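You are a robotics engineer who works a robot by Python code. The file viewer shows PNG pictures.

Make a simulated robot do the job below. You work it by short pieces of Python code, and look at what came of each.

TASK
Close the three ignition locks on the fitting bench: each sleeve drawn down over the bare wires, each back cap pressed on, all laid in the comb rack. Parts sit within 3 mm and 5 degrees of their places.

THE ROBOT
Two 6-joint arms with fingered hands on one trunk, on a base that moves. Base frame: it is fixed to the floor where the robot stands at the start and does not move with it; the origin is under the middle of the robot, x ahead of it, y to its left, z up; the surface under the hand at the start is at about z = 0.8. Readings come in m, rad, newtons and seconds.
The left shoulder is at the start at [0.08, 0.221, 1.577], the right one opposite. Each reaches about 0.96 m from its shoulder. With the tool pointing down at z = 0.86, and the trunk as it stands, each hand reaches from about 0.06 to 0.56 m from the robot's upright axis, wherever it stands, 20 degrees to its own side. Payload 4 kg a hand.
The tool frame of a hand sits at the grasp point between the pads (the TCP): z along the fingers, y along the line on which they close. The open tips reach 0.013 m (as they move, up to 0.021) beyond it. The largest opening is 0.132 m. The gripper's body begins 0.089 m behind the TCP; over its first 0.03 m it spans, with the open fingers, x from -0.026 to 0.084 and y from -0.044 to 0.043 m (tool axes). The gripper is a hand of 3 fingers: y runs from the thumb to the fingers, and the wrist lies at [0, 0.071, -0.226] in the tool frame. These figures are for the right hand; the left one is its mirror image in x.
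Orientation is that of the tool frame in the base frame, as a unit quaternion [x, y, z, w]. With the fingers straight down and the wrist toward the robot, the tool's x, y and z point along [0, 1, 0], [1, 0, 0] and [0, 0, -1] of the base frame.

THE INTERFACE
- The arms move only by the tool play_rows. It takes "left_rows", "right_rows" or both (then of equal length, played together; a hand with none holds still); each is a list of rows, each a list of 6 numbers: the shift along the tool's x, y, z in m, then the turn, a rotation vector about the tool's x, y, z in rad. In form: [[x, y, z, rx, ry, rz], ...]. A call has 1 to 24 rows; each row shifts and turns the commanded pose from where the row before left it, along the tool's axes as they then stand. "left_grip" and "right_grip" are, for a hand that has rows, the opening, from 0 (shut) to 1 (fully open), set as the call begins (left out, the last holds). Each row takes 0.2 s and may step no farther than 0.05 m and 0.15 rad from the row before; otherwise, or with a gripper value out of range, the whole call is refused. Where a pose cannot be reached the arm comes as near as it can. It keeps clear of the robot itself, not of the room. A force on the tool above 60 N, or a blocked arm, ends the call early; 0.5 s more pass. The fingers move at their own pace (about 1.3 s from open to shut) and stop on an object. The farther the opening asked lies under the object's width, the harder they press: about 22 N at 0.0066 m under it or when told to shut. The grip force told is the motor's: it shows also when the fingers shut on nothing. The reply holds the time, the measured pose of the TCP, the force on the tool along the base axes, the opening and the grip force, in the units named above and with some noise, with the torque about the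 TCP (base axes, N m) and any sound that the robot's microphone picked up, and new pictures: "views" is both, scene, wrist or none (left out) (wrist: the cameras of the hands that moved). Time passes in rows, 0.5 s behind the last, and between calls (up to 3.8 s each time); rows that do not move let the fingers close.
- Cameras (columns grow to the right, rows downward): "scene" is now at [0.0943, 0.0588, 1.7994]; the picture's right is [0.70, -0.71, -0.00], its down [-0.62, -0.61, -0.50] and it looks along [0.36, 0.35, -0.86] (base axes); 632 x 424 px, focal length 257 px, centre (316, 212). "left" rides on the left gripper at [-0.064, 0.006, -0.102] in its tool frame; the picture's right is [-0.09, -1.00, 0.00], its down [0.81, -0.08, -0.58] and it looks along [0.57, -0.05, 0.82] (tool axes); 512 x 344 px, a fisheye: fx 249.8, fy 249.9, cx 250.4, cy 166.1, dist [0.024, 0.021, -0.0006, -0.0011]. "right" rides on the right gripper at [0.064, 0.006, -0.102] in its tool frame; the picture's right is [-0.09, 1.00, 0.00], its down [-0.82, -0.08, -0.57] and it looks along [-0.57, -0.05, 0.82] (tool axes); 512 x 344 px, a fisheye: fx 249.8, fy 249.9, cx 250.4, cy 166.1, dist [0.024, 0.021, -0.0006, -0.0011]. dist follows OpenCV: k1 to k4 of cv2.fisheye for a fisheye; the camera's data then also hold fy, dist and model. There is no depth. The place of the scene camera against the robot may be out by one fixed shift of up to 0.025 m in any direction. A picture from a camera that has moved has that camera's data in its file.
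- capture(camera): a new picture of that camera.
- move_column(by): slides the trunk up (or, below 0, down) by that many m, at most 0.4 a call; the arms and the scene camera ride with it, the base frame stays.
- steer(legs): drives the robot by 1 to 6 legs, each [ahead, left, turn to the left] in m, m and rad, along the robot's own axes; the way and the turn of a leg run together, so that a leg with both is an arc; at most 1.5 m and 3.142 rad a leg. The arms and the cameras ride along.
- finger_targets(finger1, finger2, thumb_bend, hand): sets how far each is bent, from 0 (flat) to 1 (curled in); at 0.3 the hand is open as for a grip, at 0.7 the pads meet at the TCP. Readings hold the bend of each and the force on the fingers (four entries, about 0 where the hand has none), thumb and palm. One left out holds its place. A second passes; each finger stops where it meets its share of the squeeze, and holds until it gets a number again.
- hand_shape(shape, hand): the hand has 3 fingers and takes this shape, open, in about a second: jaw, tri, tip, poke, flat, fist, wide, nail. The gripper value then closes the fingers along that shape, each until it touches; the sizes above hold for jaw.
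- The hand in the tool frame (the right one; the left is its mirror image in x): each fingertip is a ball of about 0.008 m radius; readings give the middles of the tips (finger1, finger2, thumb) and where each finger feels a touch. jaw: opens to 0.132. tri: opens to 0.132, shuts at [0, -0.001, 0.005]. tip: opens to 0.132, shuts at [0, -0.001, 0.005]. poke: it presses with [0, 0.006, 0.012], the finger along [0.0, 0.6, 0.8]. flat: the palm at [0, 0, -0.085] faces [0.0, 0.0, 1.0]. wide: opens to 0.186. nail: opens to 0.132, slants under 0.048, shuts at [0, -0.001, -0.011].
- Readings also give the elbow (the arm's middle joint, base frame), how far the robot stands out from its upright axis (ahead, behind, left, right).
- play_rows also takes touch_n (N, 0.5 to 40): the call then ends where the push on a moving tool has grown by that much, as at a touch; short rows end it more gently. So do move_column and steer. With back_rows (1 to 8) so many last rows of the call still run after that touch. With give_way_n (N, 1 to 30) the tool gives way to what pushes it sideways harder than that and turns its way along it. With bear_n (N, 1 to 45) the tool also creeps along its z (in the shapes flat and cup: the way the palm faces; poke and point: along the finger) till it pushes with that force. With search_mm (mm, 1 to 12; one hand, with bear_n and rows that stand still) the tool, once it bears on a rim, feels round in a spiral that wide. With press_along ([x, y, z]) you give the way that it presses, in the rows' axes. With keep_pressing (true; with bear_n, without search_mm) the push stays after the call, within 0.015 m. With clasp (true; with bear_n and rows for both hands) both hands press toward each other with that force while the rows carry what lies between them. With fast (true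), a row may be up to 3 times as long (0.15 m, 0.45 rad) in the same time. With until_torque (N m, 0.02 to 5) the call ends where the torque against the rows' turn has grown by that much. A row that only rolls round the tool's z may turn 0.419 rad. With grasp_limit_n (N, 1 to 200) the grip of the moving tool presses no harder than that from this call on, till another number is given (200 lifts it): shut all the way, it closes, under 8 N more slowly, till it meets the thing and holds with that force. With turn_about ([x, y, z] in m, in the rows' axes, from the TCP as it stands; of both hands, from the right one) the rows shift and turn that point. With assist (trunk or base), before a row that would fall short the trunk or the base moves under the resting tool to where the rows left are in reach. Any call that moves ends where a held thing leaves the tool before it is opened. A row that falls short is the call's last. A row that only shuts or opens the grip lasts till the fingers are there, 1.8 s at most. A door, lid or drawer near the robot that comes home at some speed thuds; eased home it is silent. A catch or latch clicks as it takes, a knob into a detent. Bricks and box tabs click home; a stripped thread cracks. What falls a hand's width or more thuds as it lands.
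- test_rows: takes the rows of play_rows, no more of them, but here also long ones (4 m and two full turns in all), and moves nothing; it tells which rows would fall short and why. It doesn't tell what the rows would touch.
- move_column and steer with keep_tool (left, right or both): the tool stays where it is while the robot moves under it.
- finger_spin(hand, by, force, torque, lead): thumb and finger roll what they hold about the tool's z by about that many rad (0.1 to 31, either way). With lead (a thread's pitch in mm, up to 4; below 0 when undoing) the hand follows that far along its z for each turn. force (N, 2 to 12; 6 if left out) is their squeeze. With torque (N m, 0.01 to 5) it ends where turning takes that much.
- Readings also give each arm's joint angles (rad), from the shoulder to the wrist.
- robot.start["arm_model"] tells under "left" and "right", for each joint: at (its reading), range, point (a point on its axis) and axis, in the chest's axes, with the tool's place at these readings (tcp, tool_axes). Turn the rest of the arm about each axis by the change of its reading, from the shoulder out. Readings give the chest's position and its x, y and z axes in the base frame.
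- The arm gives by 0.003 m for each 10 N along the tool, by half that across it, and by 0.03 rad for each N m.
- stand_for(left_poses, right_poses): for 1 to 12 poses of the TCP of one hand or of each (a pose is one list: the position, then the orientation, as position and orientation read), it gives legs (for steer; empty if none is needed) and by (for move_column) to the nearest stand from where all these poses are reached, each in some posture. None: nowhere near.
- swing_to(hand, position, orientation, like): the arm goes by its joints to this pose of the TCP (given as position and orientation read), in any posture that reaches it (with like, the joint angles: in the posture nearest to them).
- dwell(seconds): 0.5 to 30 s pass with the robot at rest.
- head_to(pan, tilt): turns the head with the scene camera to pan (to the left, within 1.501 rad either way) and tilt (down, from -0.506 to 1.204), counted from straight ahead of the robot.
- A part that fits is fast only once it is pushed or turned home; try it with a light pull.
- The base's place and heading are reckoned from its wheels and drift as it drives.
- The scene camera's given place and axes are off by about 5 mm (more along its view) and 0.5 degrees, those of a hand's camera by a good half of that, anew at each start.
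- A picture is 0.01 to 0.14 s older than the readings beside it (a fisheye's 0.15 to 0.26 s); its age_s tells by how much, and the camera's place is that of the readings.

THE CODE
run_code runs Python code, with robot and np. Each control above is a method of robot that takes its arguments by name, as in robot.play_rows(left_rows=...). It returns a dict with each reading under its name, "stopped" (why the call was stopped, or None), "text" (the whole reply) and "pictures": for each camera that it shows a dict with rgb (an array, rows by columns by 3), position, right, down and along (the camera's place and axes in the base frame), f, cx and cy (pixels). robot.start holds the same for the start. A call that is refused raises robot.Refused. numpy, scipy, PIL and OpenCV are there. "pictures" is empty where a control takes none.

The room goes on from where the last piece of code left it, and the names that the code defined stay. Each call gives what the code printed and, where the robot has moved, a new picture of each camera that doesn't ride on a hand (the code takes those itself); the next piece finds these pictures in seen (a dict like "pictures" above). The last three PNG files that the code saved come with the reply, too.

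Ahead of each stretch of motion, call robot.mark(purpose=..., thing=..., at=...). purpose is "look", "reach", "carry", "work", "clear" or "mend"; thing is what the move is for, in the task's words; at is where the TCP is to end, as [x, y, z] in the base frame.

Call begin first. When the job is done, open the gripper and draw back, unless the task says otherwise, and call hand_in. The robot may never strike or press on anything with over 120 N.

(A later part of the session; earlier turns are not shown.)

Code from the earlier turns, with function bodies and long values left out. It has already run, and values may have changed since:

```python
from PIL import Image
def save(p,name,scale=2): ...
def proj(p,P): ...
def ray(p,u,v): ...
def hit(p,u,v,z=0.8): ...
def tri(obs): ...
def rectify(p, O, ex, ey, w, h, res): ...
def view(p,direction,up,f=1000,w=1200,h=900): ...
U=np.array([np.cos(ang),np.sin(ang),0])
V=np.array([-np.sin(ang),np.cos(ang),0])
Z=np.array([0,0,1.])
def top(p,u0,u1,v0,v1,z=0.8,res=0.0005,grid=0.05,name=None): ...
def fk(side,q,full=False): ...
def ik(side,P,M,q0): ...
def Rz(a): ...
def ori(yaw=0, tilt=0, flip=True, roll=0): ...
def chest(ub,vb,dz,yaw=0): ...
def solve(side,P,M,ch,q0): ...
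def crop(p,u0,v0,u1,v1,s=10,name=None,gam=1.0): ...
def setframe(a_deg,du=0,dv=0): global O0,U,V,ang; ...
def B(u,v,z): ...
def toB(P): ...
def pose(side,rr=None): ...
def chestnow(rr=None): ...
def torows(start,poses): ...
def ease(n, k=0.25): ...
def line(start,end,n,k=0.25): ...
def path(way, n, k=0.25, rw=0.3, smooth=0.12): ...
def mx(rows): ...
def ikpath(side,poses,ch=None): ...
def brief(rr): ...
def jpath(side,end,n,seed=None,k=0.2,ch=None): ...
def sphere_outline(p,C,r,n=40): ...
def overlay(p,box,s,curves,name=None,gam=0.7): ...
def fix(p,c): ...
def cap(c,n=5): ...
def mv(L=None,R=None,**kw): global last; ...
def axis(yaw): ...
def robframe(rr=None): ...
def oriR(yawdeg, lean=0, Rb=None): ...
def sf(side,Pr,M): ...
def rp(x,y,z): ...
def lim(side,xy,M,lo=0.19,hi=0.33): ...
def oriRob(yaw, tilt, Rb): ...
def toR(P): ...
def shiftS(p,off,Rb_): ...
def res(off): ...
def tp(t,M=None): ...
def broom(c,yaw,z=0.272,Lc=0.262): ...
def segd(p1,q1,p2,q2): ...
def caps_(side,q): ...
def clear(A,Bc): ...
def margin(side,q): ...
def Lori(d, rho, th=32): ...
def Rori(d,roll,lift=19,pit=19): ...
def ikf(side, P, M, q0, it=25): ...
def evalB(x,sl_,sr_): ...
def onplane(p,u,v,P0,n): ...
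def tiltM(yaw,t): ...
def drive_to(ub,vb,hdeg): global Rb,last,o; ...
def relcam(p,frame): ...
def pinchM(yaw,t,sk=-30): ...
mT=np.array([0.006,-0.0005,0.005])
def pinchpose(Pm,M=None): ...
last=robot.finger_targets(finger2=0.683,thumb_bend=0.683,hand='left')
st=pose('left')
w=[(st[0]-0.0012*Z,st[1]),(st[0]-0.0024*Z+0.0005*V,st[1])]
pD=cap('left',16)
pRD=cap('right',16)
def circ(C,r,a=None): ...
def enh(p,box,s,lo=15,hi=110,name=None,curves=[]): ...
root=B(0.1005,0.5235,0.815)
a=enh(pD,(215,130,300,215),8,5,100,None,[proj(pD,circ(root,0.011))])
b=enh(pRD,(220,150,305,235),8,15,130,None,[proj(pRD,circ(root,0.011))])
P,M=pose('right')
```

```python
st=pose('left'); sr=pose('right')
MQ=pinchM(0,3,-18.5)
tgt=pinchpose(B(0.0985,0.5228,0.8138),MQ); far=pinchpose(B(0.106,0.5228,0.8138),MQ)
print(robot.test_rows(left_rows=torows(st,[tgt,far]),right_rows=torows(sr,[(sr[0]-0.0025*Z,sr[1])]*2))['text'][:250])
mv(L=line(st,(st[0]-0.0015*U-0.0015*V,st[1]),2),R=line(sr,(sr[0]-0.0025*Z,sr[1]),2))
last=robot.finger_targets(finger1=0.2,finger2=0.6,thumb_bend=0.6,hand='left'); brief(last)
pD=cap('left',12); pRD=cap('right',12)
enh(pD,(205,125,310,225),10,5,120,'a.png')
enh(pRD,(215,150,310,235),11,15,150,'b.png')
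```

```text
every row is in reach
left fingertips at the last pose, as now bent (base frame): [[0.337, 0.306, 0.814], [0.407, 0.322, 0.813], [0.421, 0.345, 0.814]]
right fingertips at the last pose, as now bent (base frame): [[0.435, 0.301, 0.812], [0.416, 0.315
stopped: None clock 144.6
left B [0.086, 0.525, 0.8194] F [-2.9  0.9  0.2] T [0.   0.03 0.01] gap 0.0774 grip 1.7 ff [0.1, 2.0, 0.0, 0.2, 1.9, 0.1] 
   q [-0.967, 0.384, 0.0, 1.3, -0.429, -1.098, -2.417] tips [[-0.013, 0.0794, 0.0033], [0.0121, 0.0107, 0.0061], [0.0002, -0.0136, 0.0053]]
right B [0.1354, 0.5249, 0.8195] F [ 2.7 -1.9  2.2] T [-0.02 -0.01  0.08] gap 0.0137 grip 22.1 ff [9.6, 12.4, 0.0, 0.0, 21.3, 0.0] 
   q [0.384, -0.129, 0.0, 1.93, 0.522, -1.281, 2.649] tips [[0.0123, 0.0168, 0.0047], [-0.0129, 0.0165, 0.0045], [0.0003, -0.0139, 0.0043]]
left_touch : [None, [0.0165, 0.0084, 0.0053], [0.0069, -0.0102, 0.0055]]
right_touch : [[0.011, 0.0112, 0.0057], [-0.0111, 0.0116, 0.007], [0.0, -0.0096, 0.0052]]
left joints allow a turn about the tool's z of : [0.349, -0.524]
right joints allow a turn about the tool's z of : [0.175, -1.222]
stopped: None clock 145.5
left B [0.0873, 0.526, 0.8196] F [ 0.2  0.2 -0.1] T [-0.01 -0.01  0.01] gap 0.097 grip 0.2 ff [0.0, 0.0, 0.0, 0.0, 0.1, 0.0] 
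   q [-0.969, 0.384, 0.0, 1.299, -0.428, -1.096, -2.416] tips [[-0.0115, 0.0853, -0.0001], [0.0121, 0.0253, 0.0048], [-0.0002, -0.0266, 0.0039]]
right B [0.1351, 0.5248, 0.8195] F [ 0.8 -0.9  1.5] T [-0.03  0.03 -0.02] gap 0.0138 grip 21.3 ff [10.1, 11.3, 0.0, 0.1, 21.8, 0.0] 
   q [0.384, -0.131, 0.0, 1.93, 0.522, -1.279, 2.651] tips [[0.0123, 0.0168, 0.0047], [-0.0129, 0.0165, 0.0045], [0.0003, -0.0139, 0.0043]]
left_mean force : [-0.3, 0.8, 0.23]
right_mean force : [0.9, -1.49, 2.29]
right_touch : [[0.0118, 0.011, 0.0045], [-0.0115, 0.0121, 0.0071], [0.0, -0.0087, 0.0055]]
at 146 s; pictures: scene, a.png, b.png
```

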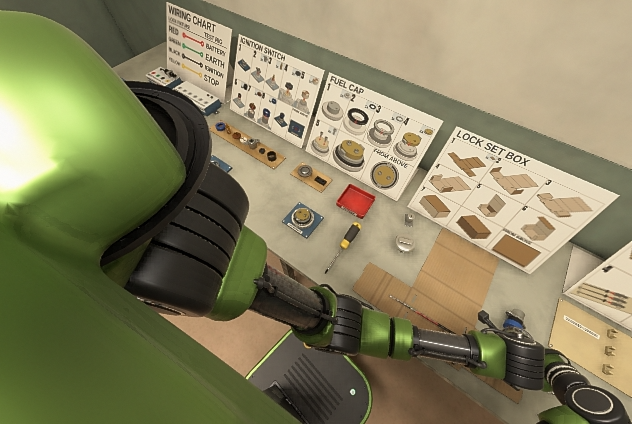

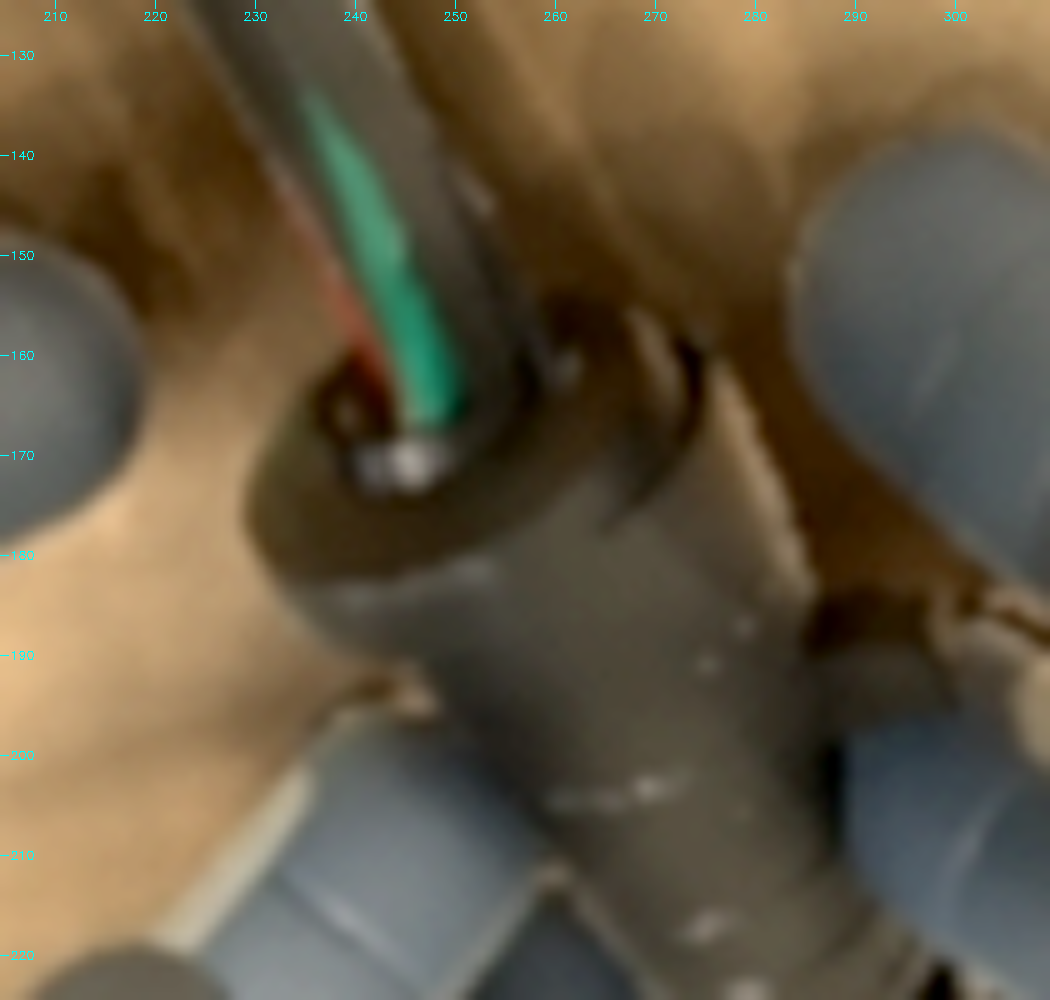

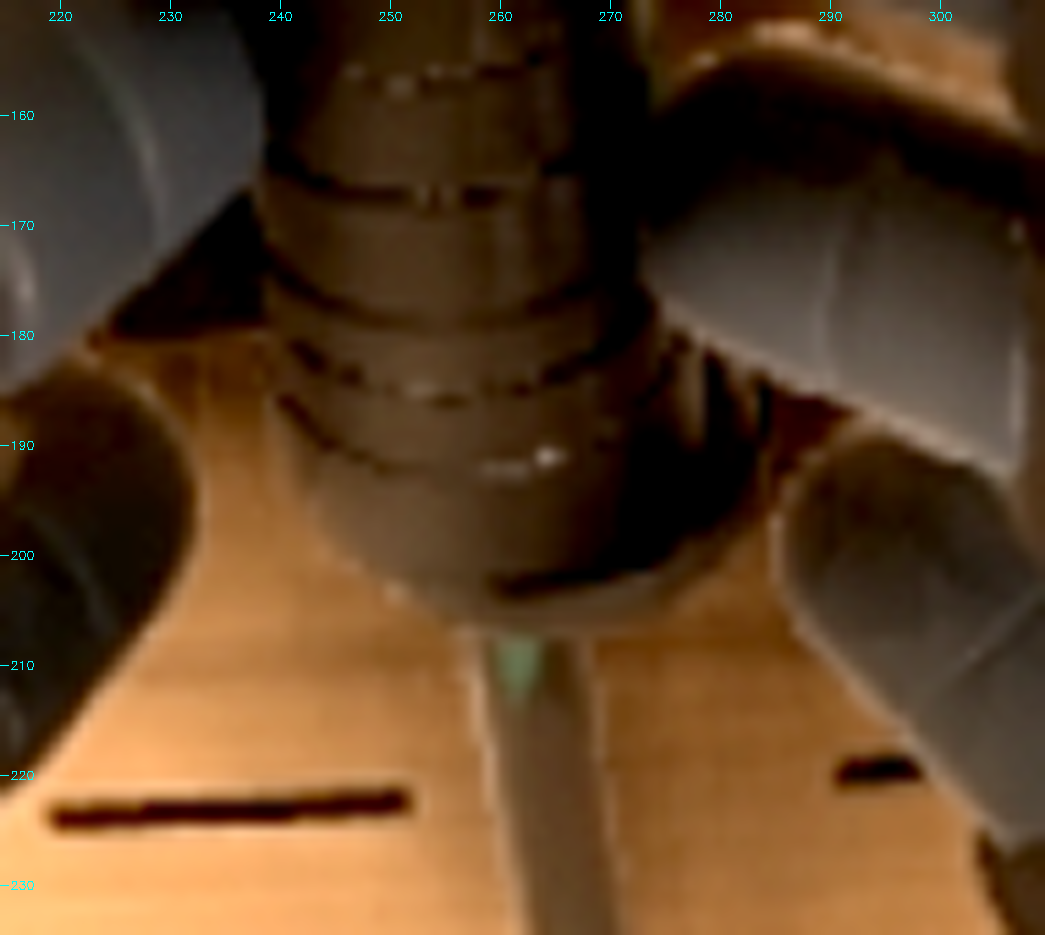

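```python
print(mT)
brief(last)
pL=cap('left'); pR=cap('right'); pS=cap('scene')
save(pL,'a.png',2); save(pR,'b.png',2); save(pS,'c.png',2)
```

```text
[ 0.006 -0.001  0.005]
stopped: None clock 145.5
left B [0.0873, 0.526, 0.8196] F [ 0.2  0.2 -0.1] T [-0.01 -0.01  0.01] gap 0.097 grip 0.2 ff [0.0, 0.0, 0.0, 0.0, 0.1, 0.0] 
   q [-0.969, 0.384, 0.0, 1.299, -0.428, -1.096, -2.416] tips [[-0.0115, 0.0853, -0.0001], [0.0121, 0.0253, 0.0048], [-0.0002, -0.0266, 0.0039]]
right B [0.1351, 0.5248, 0.8195] F [ 0.8 -0.9  1.5] T [-0.03  0.03 -0.02] gap 0.0138 grip 21.3 ff [10.1, 11.3, 0.0, 0.1, 21.8, 0.0] 
   q [0.384, -0.131, 0.0, 1.93, 0.522, -1.279, 2.651] tips [[0.0123, 0.0168, 0.0047], [-0.0129, 0.0165, 0.0045], [0.0003, -0.0139, 0.0043]]
left_mean force : [-0.3, 0.8, 0.23]
right_mean force : [0.9, -1.49, 2.29]
right_touch : [[0.0118, 0.011, 0.0045], [-0.0115, 0.0121, 0.0071], [0.0, -0.0087, 0.0055]]
at 146 s; pictures: a.png, b.png, c.png
```

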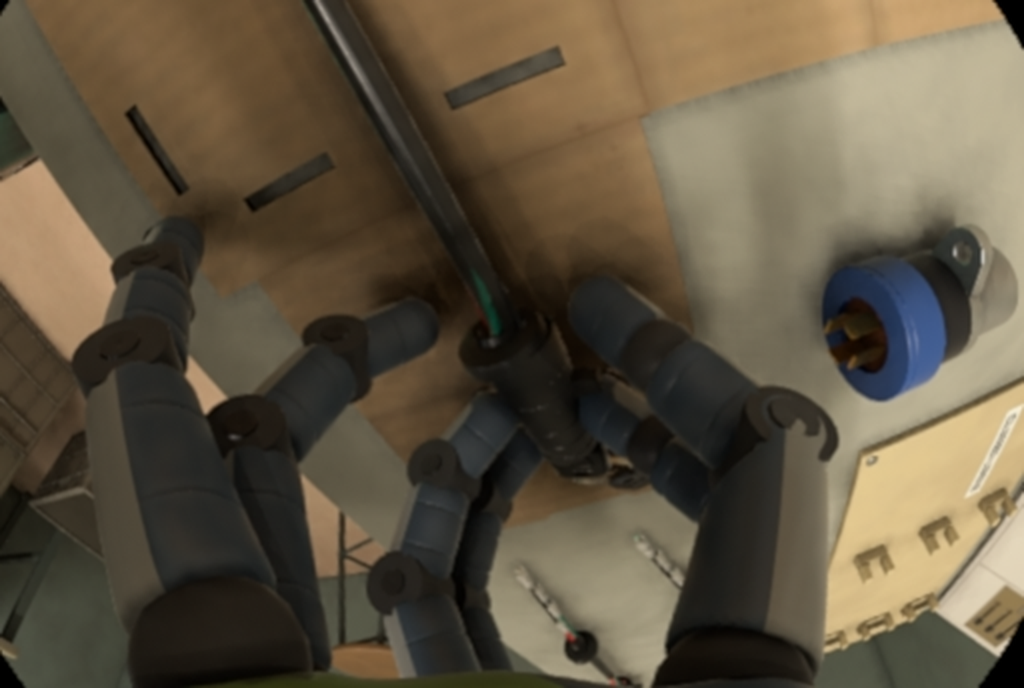

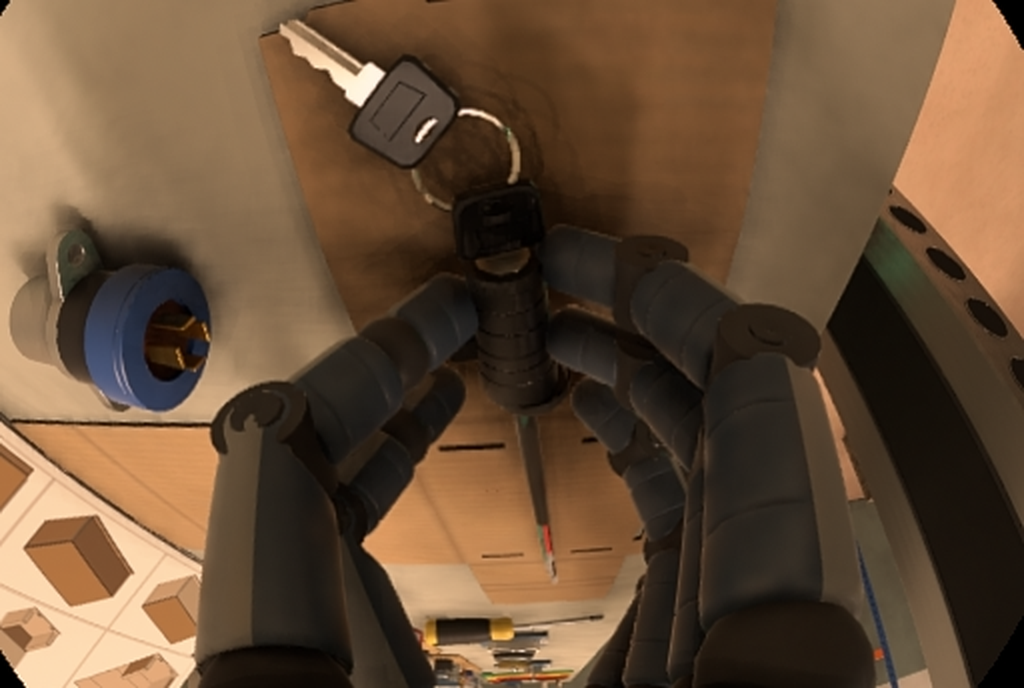

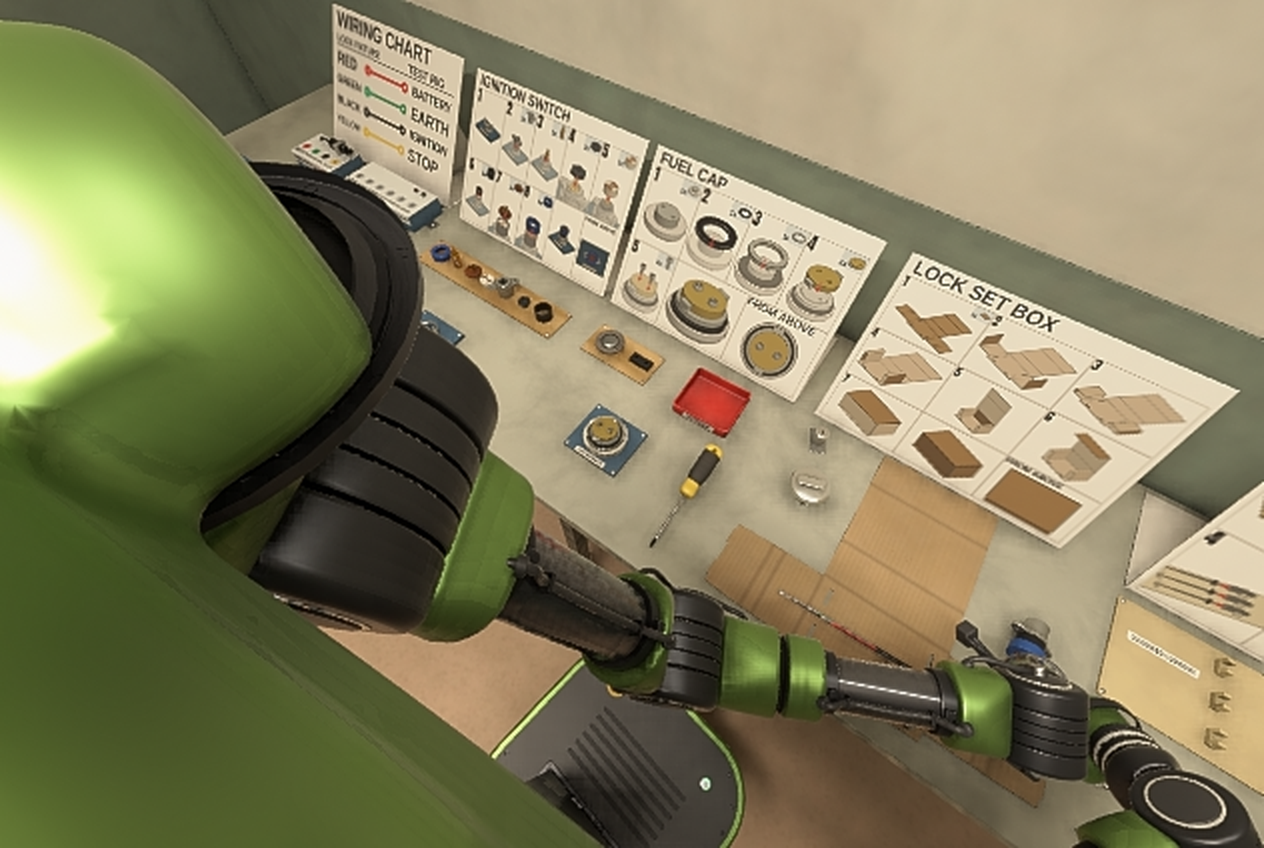

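```python
pL=cap('left',12); pR=cap('right',12)
enh(pL,(205,110,305,215),10,10,90,'a.png')
enh(pR,(225,150,305,230),10,5,70,'b.png')
```

```text
at 146 s; pictures: a.png, b.png
```

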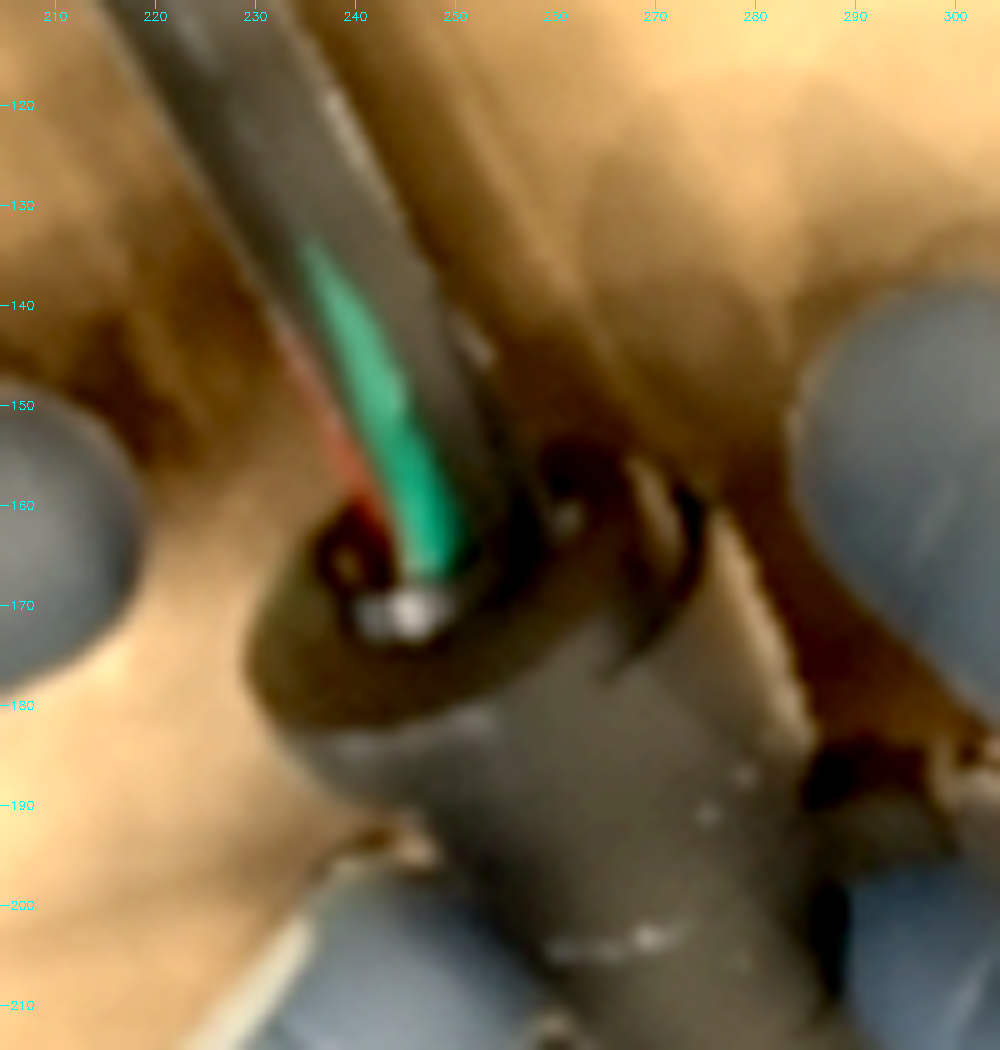

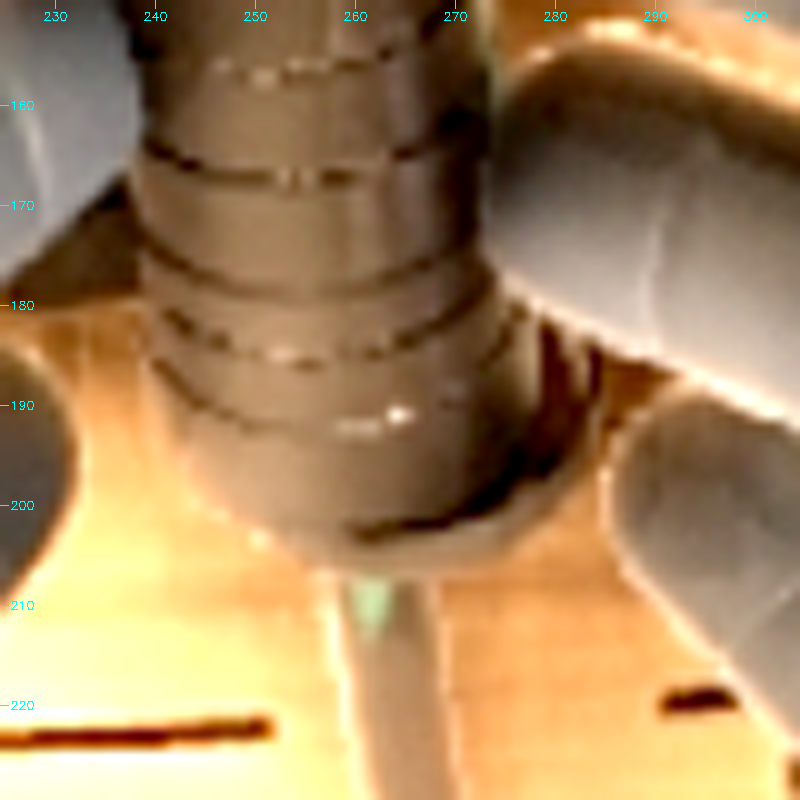

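```python
MQ=pinchM(0,3,-18.5)
e=pinchpose(B(0.0975,0.5228,0.8140),MQ)
robot.mark(purpose='work',thing='back cap of the third ignition lock',at=[float(x) for x in e[0]])
mv(L=line(pose('left'),e,5),touch_n=6)
pL=cap('left',8)
def tipsB(side):
    P,M=pose(side); return np.round([toB(P+M@np.array(t)) for t in last[side+'_fingertips']],4)
print(tipsB('left')); print(tipsB('right'))
enh(pL,(190,110,320,225),8,10,90,'a.png')
```

```text
stopped: None clock 147.1
left B [0.0912, 0.5228, 0.8185] F [0.1 0.2 0.1] T [-0.02 -0.01  0.  ] gap 0.0963 grip 0.0 ff [0.1, 0.1, 0.1, 0.1, 0.1, 0.1] 
   q [-0.99, 0.41, 0.0, 1.255, -0.524, -1.166, -2.206] tips [[-0.0115, 0.0853, -0.0001], [0.0114, 0.0249, 0.0058], [-0.0002, -0.0258, 0.0037]]
right B [0.135, 0.5248, 0.8195] F [ 0.3 -0.3  1.1] T [-0.01  0.    0.03] gap 0.0142 grip 22.2 ff [10.3, 11.5, 0.0, 0.0, 22.3, 0.0] 
   q [0.384, -0.131, 0.0, 1.93, 0.522, -1.279, 2.651] tips [[0.0123, 0.0168, 0.0047], [-0.0129, 0.0165, 0.0045], [0.0003, -0.0139, 0.0043]]
right_touch : [[0.01, 0.0108, 0.0055], [-0.0105, 0.0119, 0.0061], [0.0001, -0.0087, 0.0038]]
left joints allow a turn about the tool's z of : [0.524, -0.349]
[[0.053 0.446 0.817]
 [0.094 0.496 0.813]
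 [0.099 0.547 0.815]]
[[0.146 0.508 0.812]
 [0.121 0.508 0.818]
 [0.134 0.539 0.815]]
at 147 s; pictures: scene, a.png
```

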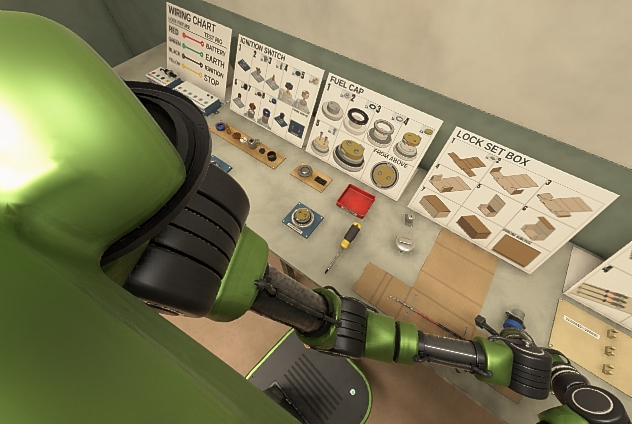

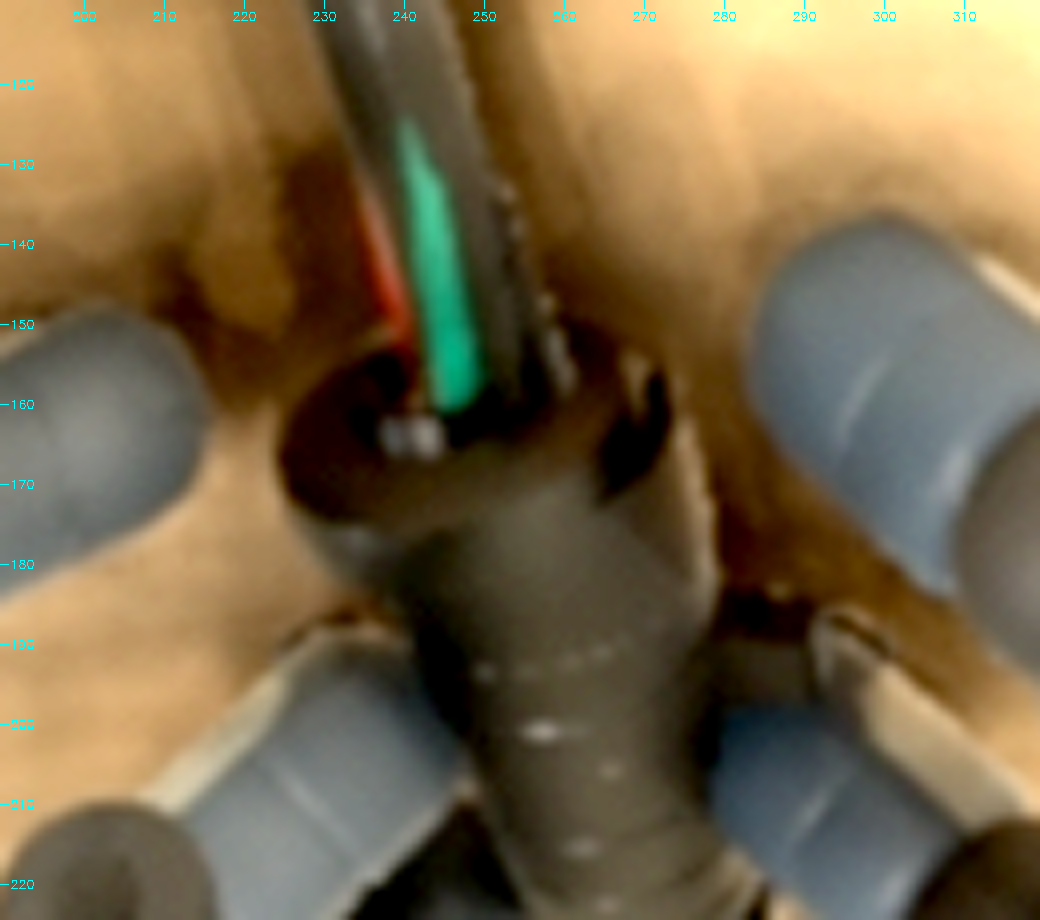

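```python
last=robot.finger_targets(hand='left',finger2=0.645,thumb_bend=0.645); brief(last)
pL=cap('left',8); pR=cap('right',8)
print(tipsB('left'))
enh(pL,(190,110,320,225),8,10,90,'a.png')
enh(pR,(225,150,305,230),10,5,70,'b.png')
```

```text
stopped: None clock 148.5
left B [0.0911, 0.5229, 0.8185] F [-1.1  0.3  0.6] T [ 0.    0.   -0.01] gap 0.0889 grip 0.4 ff [0.1, 0.4, 0.1, 0.0, 1.2, 0.0] 
   q [-0.99, 0.41, 0.0, 1.255, -0.524, -1.166, -2.206] tips [[-0.0115, 0.0853, -0.0001], [0.0121, 0.0186, 0.0045], [-0.0002, -0.0195, 0.0034]]
right B [0.135, 0.5248, 0.8194] F [ 0.8 -0.6  3.8] T [0.05 0.04 0.02] gap 0.0142 grip 21.8 ff [10.4, 11.9, 0.1, 0.1, 22.3, 0.0] 
   q [0.384, -0.131, 0.0, 1.93, 0.522, -1.279, 2.651] tips [[0.0123, 0.0168, 0.0047], [-0.0129, 0.0165, 0.0045], [0.0003, -0.0139, 0.0043]]
left_mean force : [0.28, 0.39, 0.39]
left_touch : [None, [0.0097, 0.011, 0.0057], [0.0047, -0.0127, 0.0056]]
right_mean force : [0.53, -1.0, 2.67]
right_touch : [[0.0116, 0.0114, 0.0048], [-0.0107, 0.0121, 0.0071], [-0.0006, -0.0089, 0.004]]
[[0.053 0.446 0.817]
 [0.097 0.501 0.814]
 [0.097 0.541 0.815]]
at 149 s; pictures: scene, a.png, b.png
```

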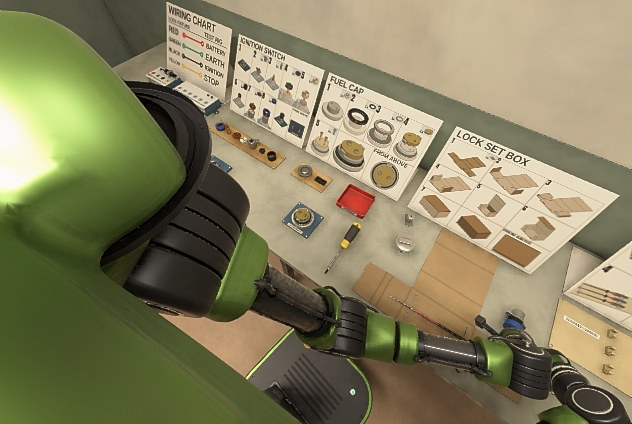

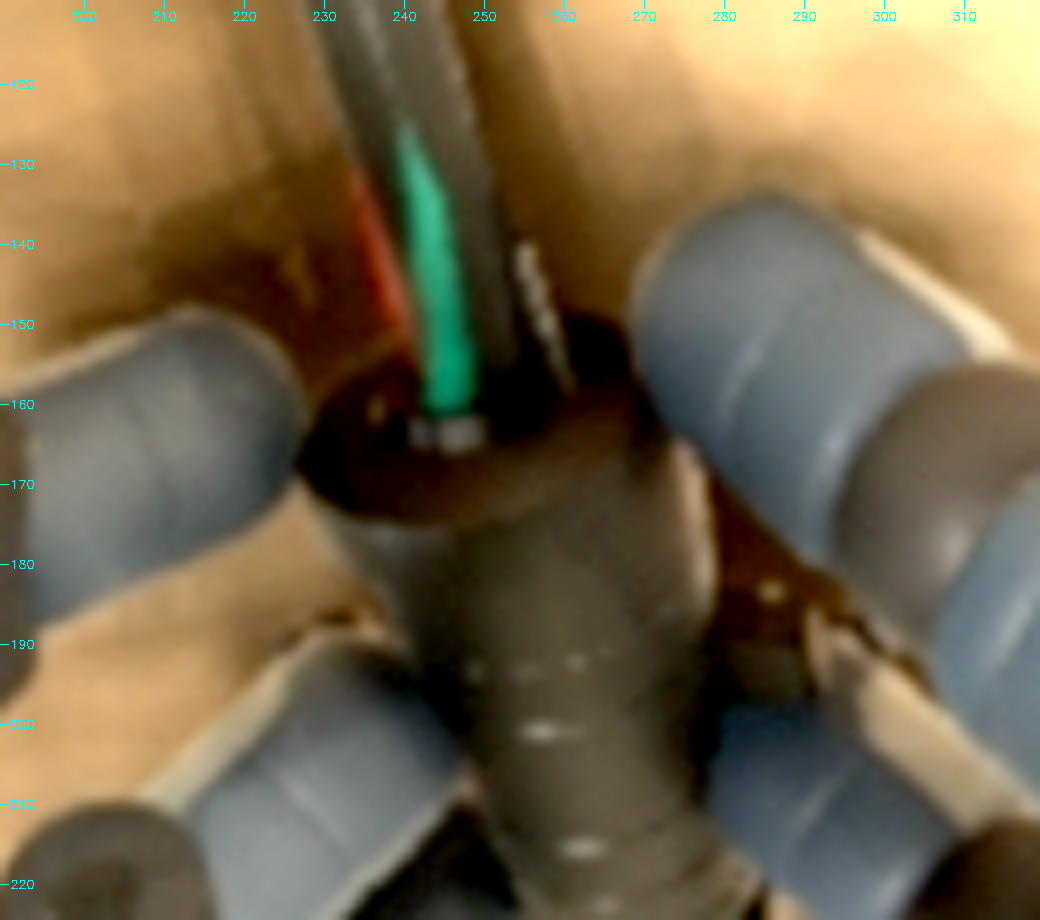

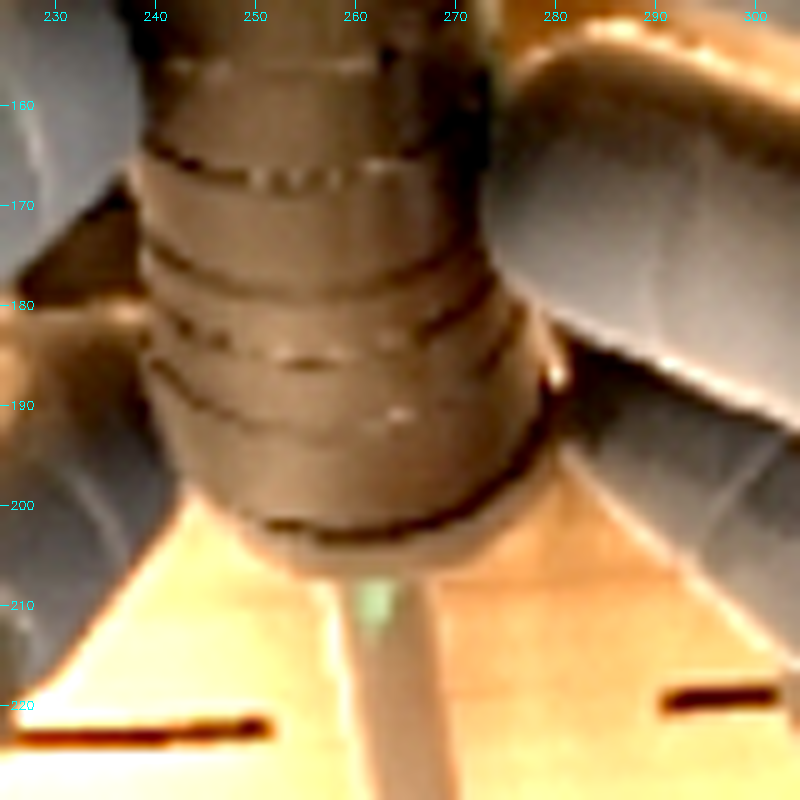

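```python
last=robot.finger_targets(hand='left',finger2=0.675,thumb_bend=0.668); brief(last)
pL=cap('left',8); pR=cap('right',8)
print(tipsB('left'))
enh(pL,(190,110,320,225),8,10,90,'a.png')
enh(pR,(225,150,305,230),10,5,70,'b.png')
```

```text
stopped: None clock 149.5
left B [0.091, 0.5238, 0.8202] F [-2.1  0.6  3.6] T [ 0.01 -0.01  0.02] gap 0.0872 grip 8.6 ff [0.0, 7.6, 0.0, 0.0, 10.0, 0.0] 
   q [-0.99, 0.41, 0.0, 1.26, -0.522, -1.169, -2.21] tips [[-0.0115, 0.0853, -0.0001], [0.0118, 0.0157, 0.0073], [-0.0001, -0.0172, 0.0065]]
right B [0.135, 0.5247, 0.8194] F [ 2.4 -0.4  2.3] T [-0.01 -0.01  0.01] gap 0.0142 grip 21.8 ff [10.4, 11.6, 0.1, 0.0, 22.5, 0.0] 
   q [0.386, -0.131, 0.0, 1.929, 0.522, -1.279, 2.649] tips [[0.0123, 0.0168, 0.0047], [-0.0129, 0.0165, 0.0045], [0.0003, -0.0139, 0.0043]]
left_mean force : [-0.26, 1.39, 2.43]
left_touch : [None, [0.0092, 0.0102, 0.0078], [0.0017, -0.0116, 0.0076]]
right_mean force : [1.09, -1.36, 2.69]
right_touch : [[0.0108, 0.0112, 0.0046], [-0.0105, 0.0121, 0.0075], [0.0, -0.0092, 0.0047]]
[[0.053 0.447 0.819]
 [0.098 0.505 0.813]
 [0.097 0.54  0.814]]
at 150 s; pictures: scene, a.png, b.png
```

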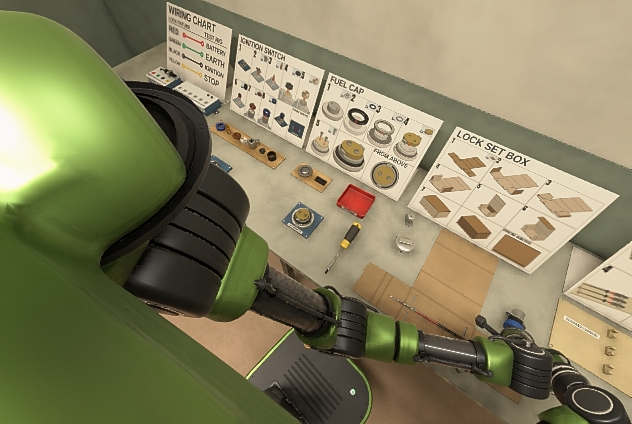

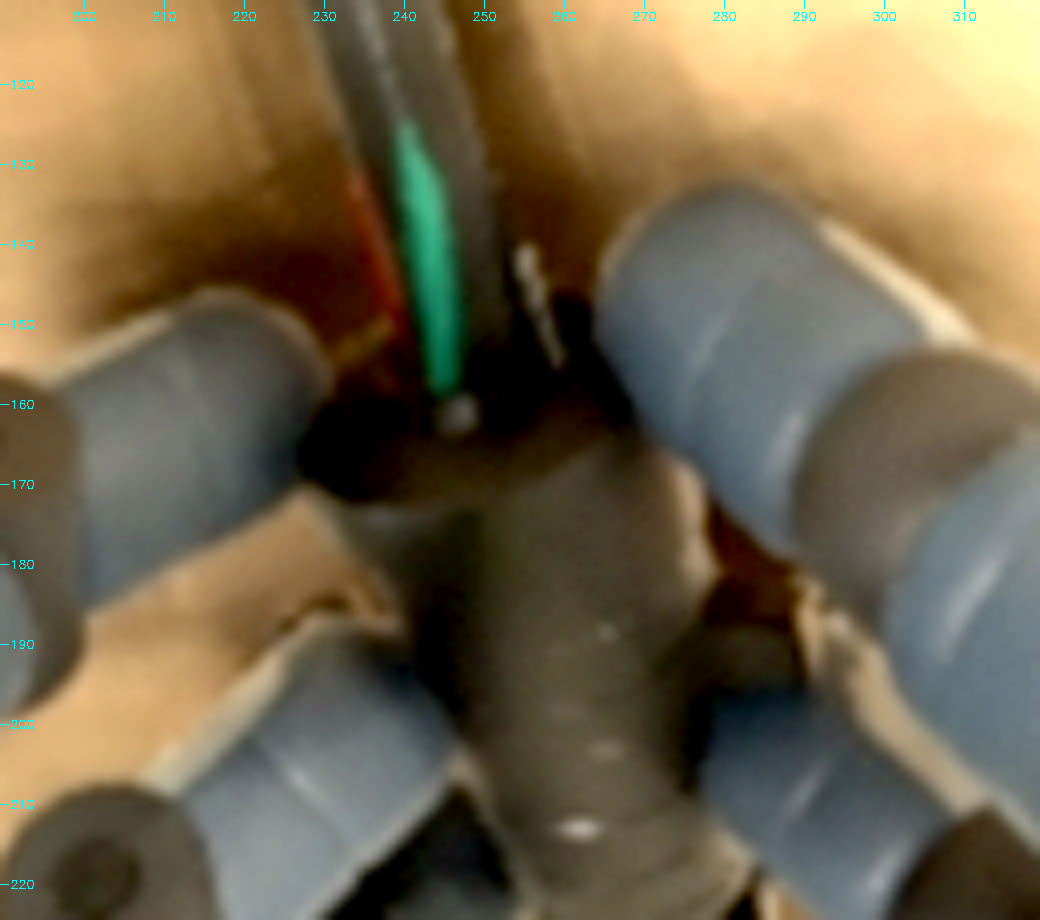

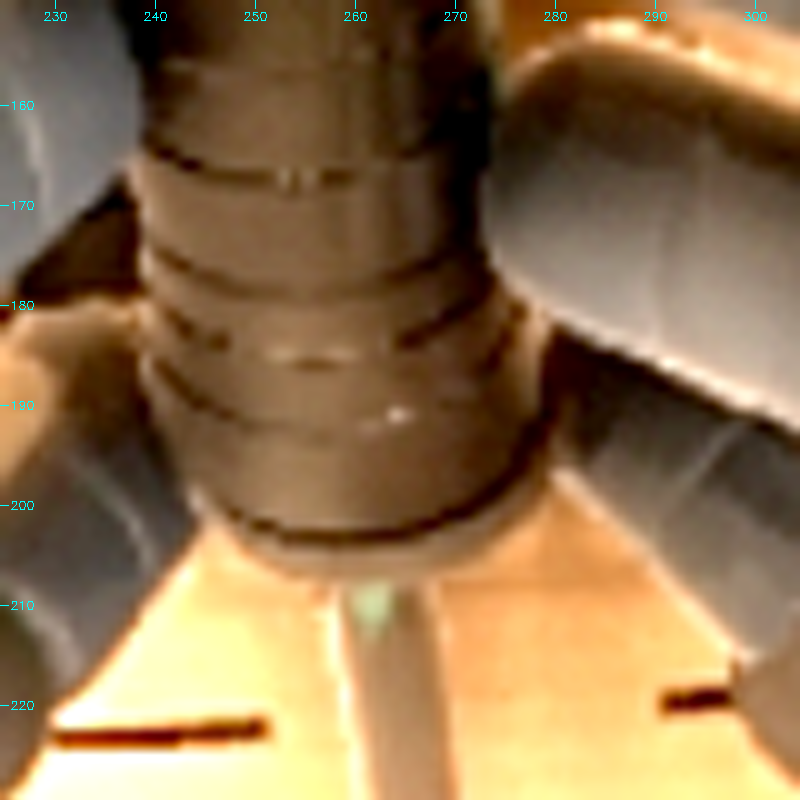

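```python
P,M=pose('left')
robot.mark(purpose='work',thing='back cap of the third ignition lock',at=[float(x) for x in P+0.009*U])
mv(L=[(P+U*0.0015*i,M) for i in range(1,7)],touch_n=16)
print(last['text'][-900:])
pL=cap('left',8); pR=cap('right',8)
print(tipsB('left'))
enh(pL,(190,110,320,225),8,10,90,'a.png')
enh(pR,(225,150,305,230),10,5,70,'b.png')
```

```text
stopped: stopped in row 6 (left hand): the held thing left the tool; the commanded pose is now the measured one clock 151.4
left B [0.0951, 0.5248, 0.8192] F [-2.3  0.8  1.7] T [0.01 0.02 0.03] gap 0.0857 grip 7.3 ff [0.1, 6.0, 0.1, 0.0, 8.6, 0.0] 
   q [-0.993, 0.428, 0.0, 1.234, -0.534, -1.171, -2.201] tips [[-0.0115, 0.0853, -0.0001], [0.0118, 0.0174, 0.0065], [-0.0006, -0.0149, 0.0061]]
right B [0.1369, 0.5233, 0.8207] F [ 1.9 -1.4  0.2] T [-0.03  0.02  0.06] gap 0.0141 grip 22.4 ff [10.6, 11.7, 0.0, 0.0, 22.0, 0.0] 
   q [0.389, -0.129, 0.0, 1.93, 0.524, -1.285, 2.648] tips [[0.0123, 0.0168, 0.0047], [-0.0129, 0.0165, 0.0045], [0.0003, -0.0139, 0.0043]]
left_touch : [None, [0.01, 0.0118, 0.0063], [0.0011, -0.0107, 0.0081]]
right_touch : [[0.0109, 0.0114, 0.0053], [-0.0109, 0.0116, 0.0074], [-0.0002, -0.0081, 0.0044]]
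left joints allow a turn about the tool's z of : [0.524, -0.349]
stopped in row 6 (left hand) : the held thing left the tool; the commanded pose is now the measured one
finger_gap: 0.0141
right_grip_force: 22.4
right_shape: jaw
right_bend: [0.65, 0.65, 0.67]
right_finger forces: [10.6, 11.7, 0.0, 0.0, 22.0, 0.0]
right_fingertips: [[0.0123, 0.0168, 0.0047], [-0.0129, 0.0165, 0.0045], [0.0003, -0.0139, 0.0043]]
right_touch: [[0.0109, 0.0114, 0.0053], [-0.0109, 0.0116, 0.0074], [-0.0002, -0.0081, 0.0044]]
right_joint angles: [0.389, -0.129, 0.0, 1.93, 0.524, -1.285, 2.648]
right_elbow: [0.1025, 0.1204, 0.9996]
left joints allow a turn about the tool's z of: [0.524, -0.349]
trunk travel left (down, up): [-0.63, 0.21]
robot x, y, heading: [-0.0922, 0.2394, 0.717]
stands out: [0.512, 0.29, 0.318, 0.409]
chest position: [-0.0894, 0.2406, 1.3779]
chest axes: [[0.7553, 0.6553, -0.0016], [-0.6553, 0.7553, 0.0014], [0.0021, 0.0, 1.0]]
head pan, tilt: [0.78, 1.04]
stopped in row 6 (left hand): the held thing left the tool; the commanded pose is now the measured one
[[0.057 0.448 0.818]
 [0.101 0.505 0.813]
 [0.1   0.539 0.813]]
at 151 s; pictures: scene, a.png, b.png
```

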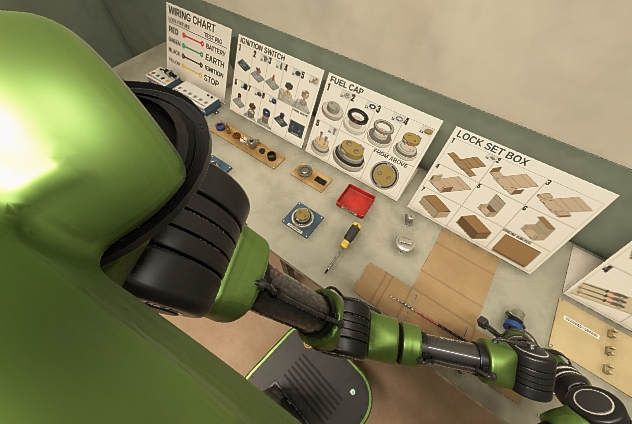

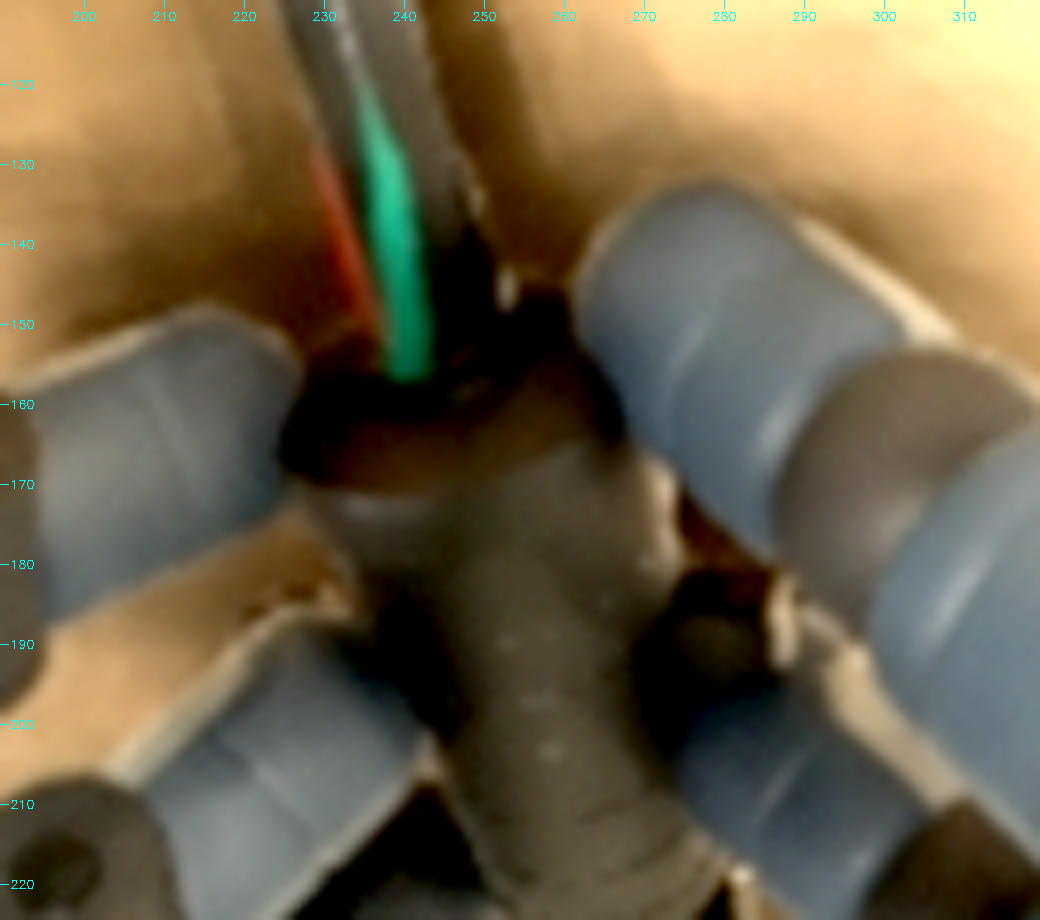

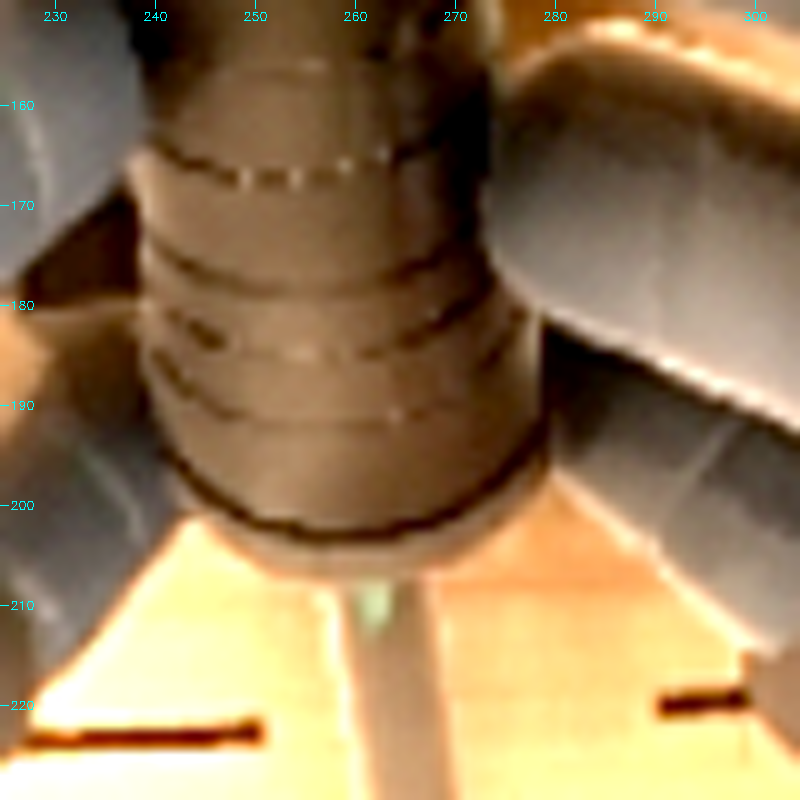

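```python
print(last['text'][:1500]); print(list(last.keys()))
```

```text
clock: 151.4
left_position: [0.4069, 0.3448, 0.8192]
left_orientation: [0.875, -0.484, 0.018, 0.002]
left_wrist_force: [-1.3, 2.1, 1.7]
left_torque: [0.02, 0.01, 0.03]
left_finger_gap: 0.0857
left_grip_force: 7.3
left_shape: fingers
left_bend: [0.2, 0.64, 0.68]
left_finger forces: [0.1, 6.0, 0.1, 0.0, 8.6, 0.0]
left_fingertips: [[-0.0115, 0.0853, -0.0001], [0.0118, 0.0174, 0.0065], [-0.0006, -0.0149, 0.0061]]
left_touch: [-, [0.01, 0.0118, 0.0063], [0.0011, -0.0107, 0.0081]]
left_joint angles: [-0.993, 0.428, 0.0, 1.234, -0.534, -1.171, -2.201]
left_elbow: [0.0063, 0.4084, 1.0518]
right_position: [0.4382, 0.3171, 0.8207]
right_orientation: [0.936, -0.335, -0.099, -0.038]
right_wrist_force: [0.6, -2.3, 0.2]
right_torque: [-0.01, 0.03, 0.06]
right_finger_gap: 0.0141
right_grip_force: 22.4
right_shape: jaw
right_bend: [0.65, 0.65, 0.67]
right_finger forces: [10.6, 11.7, 0.0, 0.0, 22.0, 0.0]
right_fingertips: [[0.0123, 0.0168, 0.0047], [-0.0129, 0.0165, 0.0045], [0.0003, -0.0139, 0.0043]]
right_touch: [[0.0109, 0.0114, 0.0053], [-0.0109, 0.0116, 0.0074], [-0.0002, -0.0081, 0.0044]]
right_joint angles: [0.389, -0.129, 0.0, 1.93, 0.524, -1.285, 2.648]
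right_elbow: [0.1025, 0.1204, 0.9996]
left joints allow a turn about the tool's z of: [0.524, -0.349]
trunk travel left (down, up): [-0.63, 0.21]
robot x, y, heading: [-0.0922, 0.2394, 0.717]
stands out: [0.512, 0.29, 0.318, 0.409]
chest position: [-0.0894, 0.2406, 1.3779]
chest axes: [[0.7553, 0.6553, -0.0016], [-0.6553, 0.7553, 0.00
['stopped', 'text', 'clock', 'left_position', 'left_orientation', 'left_wrist_force', 'left_torque', 'left_finger_gap', 'left_grip_force', 'left_shape', 'left_bend', 'left_finger forces', 'left_fingertips', 'left_touch', 'left_joint angles', 'left_elbow', 'right_position', 'right_orientation', 'right_wrist_force', 'right_torque', 'right_finger_gap', 'right_grip_force', 'right_shape', 'right_bend', 'right_finger forces', 'right_fingertips', 'right_touch', 'right_joint angles', 'right_elbow', "left joints allow a turn about the tool's z of", 'trunk travel left (down, up)', 'robot x, y, heading', 'stands out', 'chest position', 'chest axes', 'head pan, tilt', 'stopped in row 6 (left hand)', 'pictures']
at 151 s; pictures: none, as the robot has not moved
```

```python
P,M=pose('left')
robot.mark(purpose='work',thing='back cap of the third ignition lock',at=[float(x) for x in P-0.004*U])
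mv(L=[(P-U*0.001*i,M) for i in range(1,5)]+[(P-U*0.004,M)]*2,touch_n=6)
pL=cap('left',8); pR=cap('right',8)
print(tipsB('left'))
enh(pL,(190,110,320,225),8,10,90,'a.png')
enh(pR,(225,150,305,230),10,5,70,'b.png')
```

```text
stopped: None clock 152.7
left B [0.0918, 0.5238, 0.8194] F [1.3 0.7 1.2] T [ 0.05 -0.03 -0.03] gap 0.0857 grip 7.4 ff [0.0, 6.2, 0.0, 0.0, 7.9, 0.0] 
   q [-0.991, 0.417, 0.0, 1.248, -0.531, -1.171, -2.204] tips [[-0.0115, 0.0853, -0.0001], [0.0118, 0.0174, 0.0065], [-0.0006, -0.0149, 0.0061]]
right B [0.1356, 0.5243, 0.8203] F [ 0.8 -0.4  0.4] T [ 0.01 -0.    0.  ] gap 0.0141 grip 22.0 ff [10.7, 11.3, 0.0, 0.0, 22.0, 0.0] 
   q [0.387, -0.129, 0.0, 1.93, 0.522, -1.283, 2.649] tips [[0.0123, 0.0168, 0.0047], [-0.0129, 0.0165, 0.0045], [0.0003, -0.0139, 0.0043]]
left_mean force : [0.5, -0.07, 1.73]
left_touch : [None, [0.0099, 0.0117, 0.0068], [-0.0004, -0.0103, 0.0083]]
right_mean force : [-0.25, -0.53, 0.49]
right_touch : [[0.0113, 0.0114, 0.0052], [-0.0118, 0.0126, 0.0077], [-0.0005, -0.0079, 0.0042]]
left joints allow a turn about the tool's z of : [0.524, -0.349]
[[0.054 0.447 0.818]
 [0.098 0.503 0.813]
 [0.096 0.538 0.814]]
at 153 s; pictures: scene, a.png, b.png
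```

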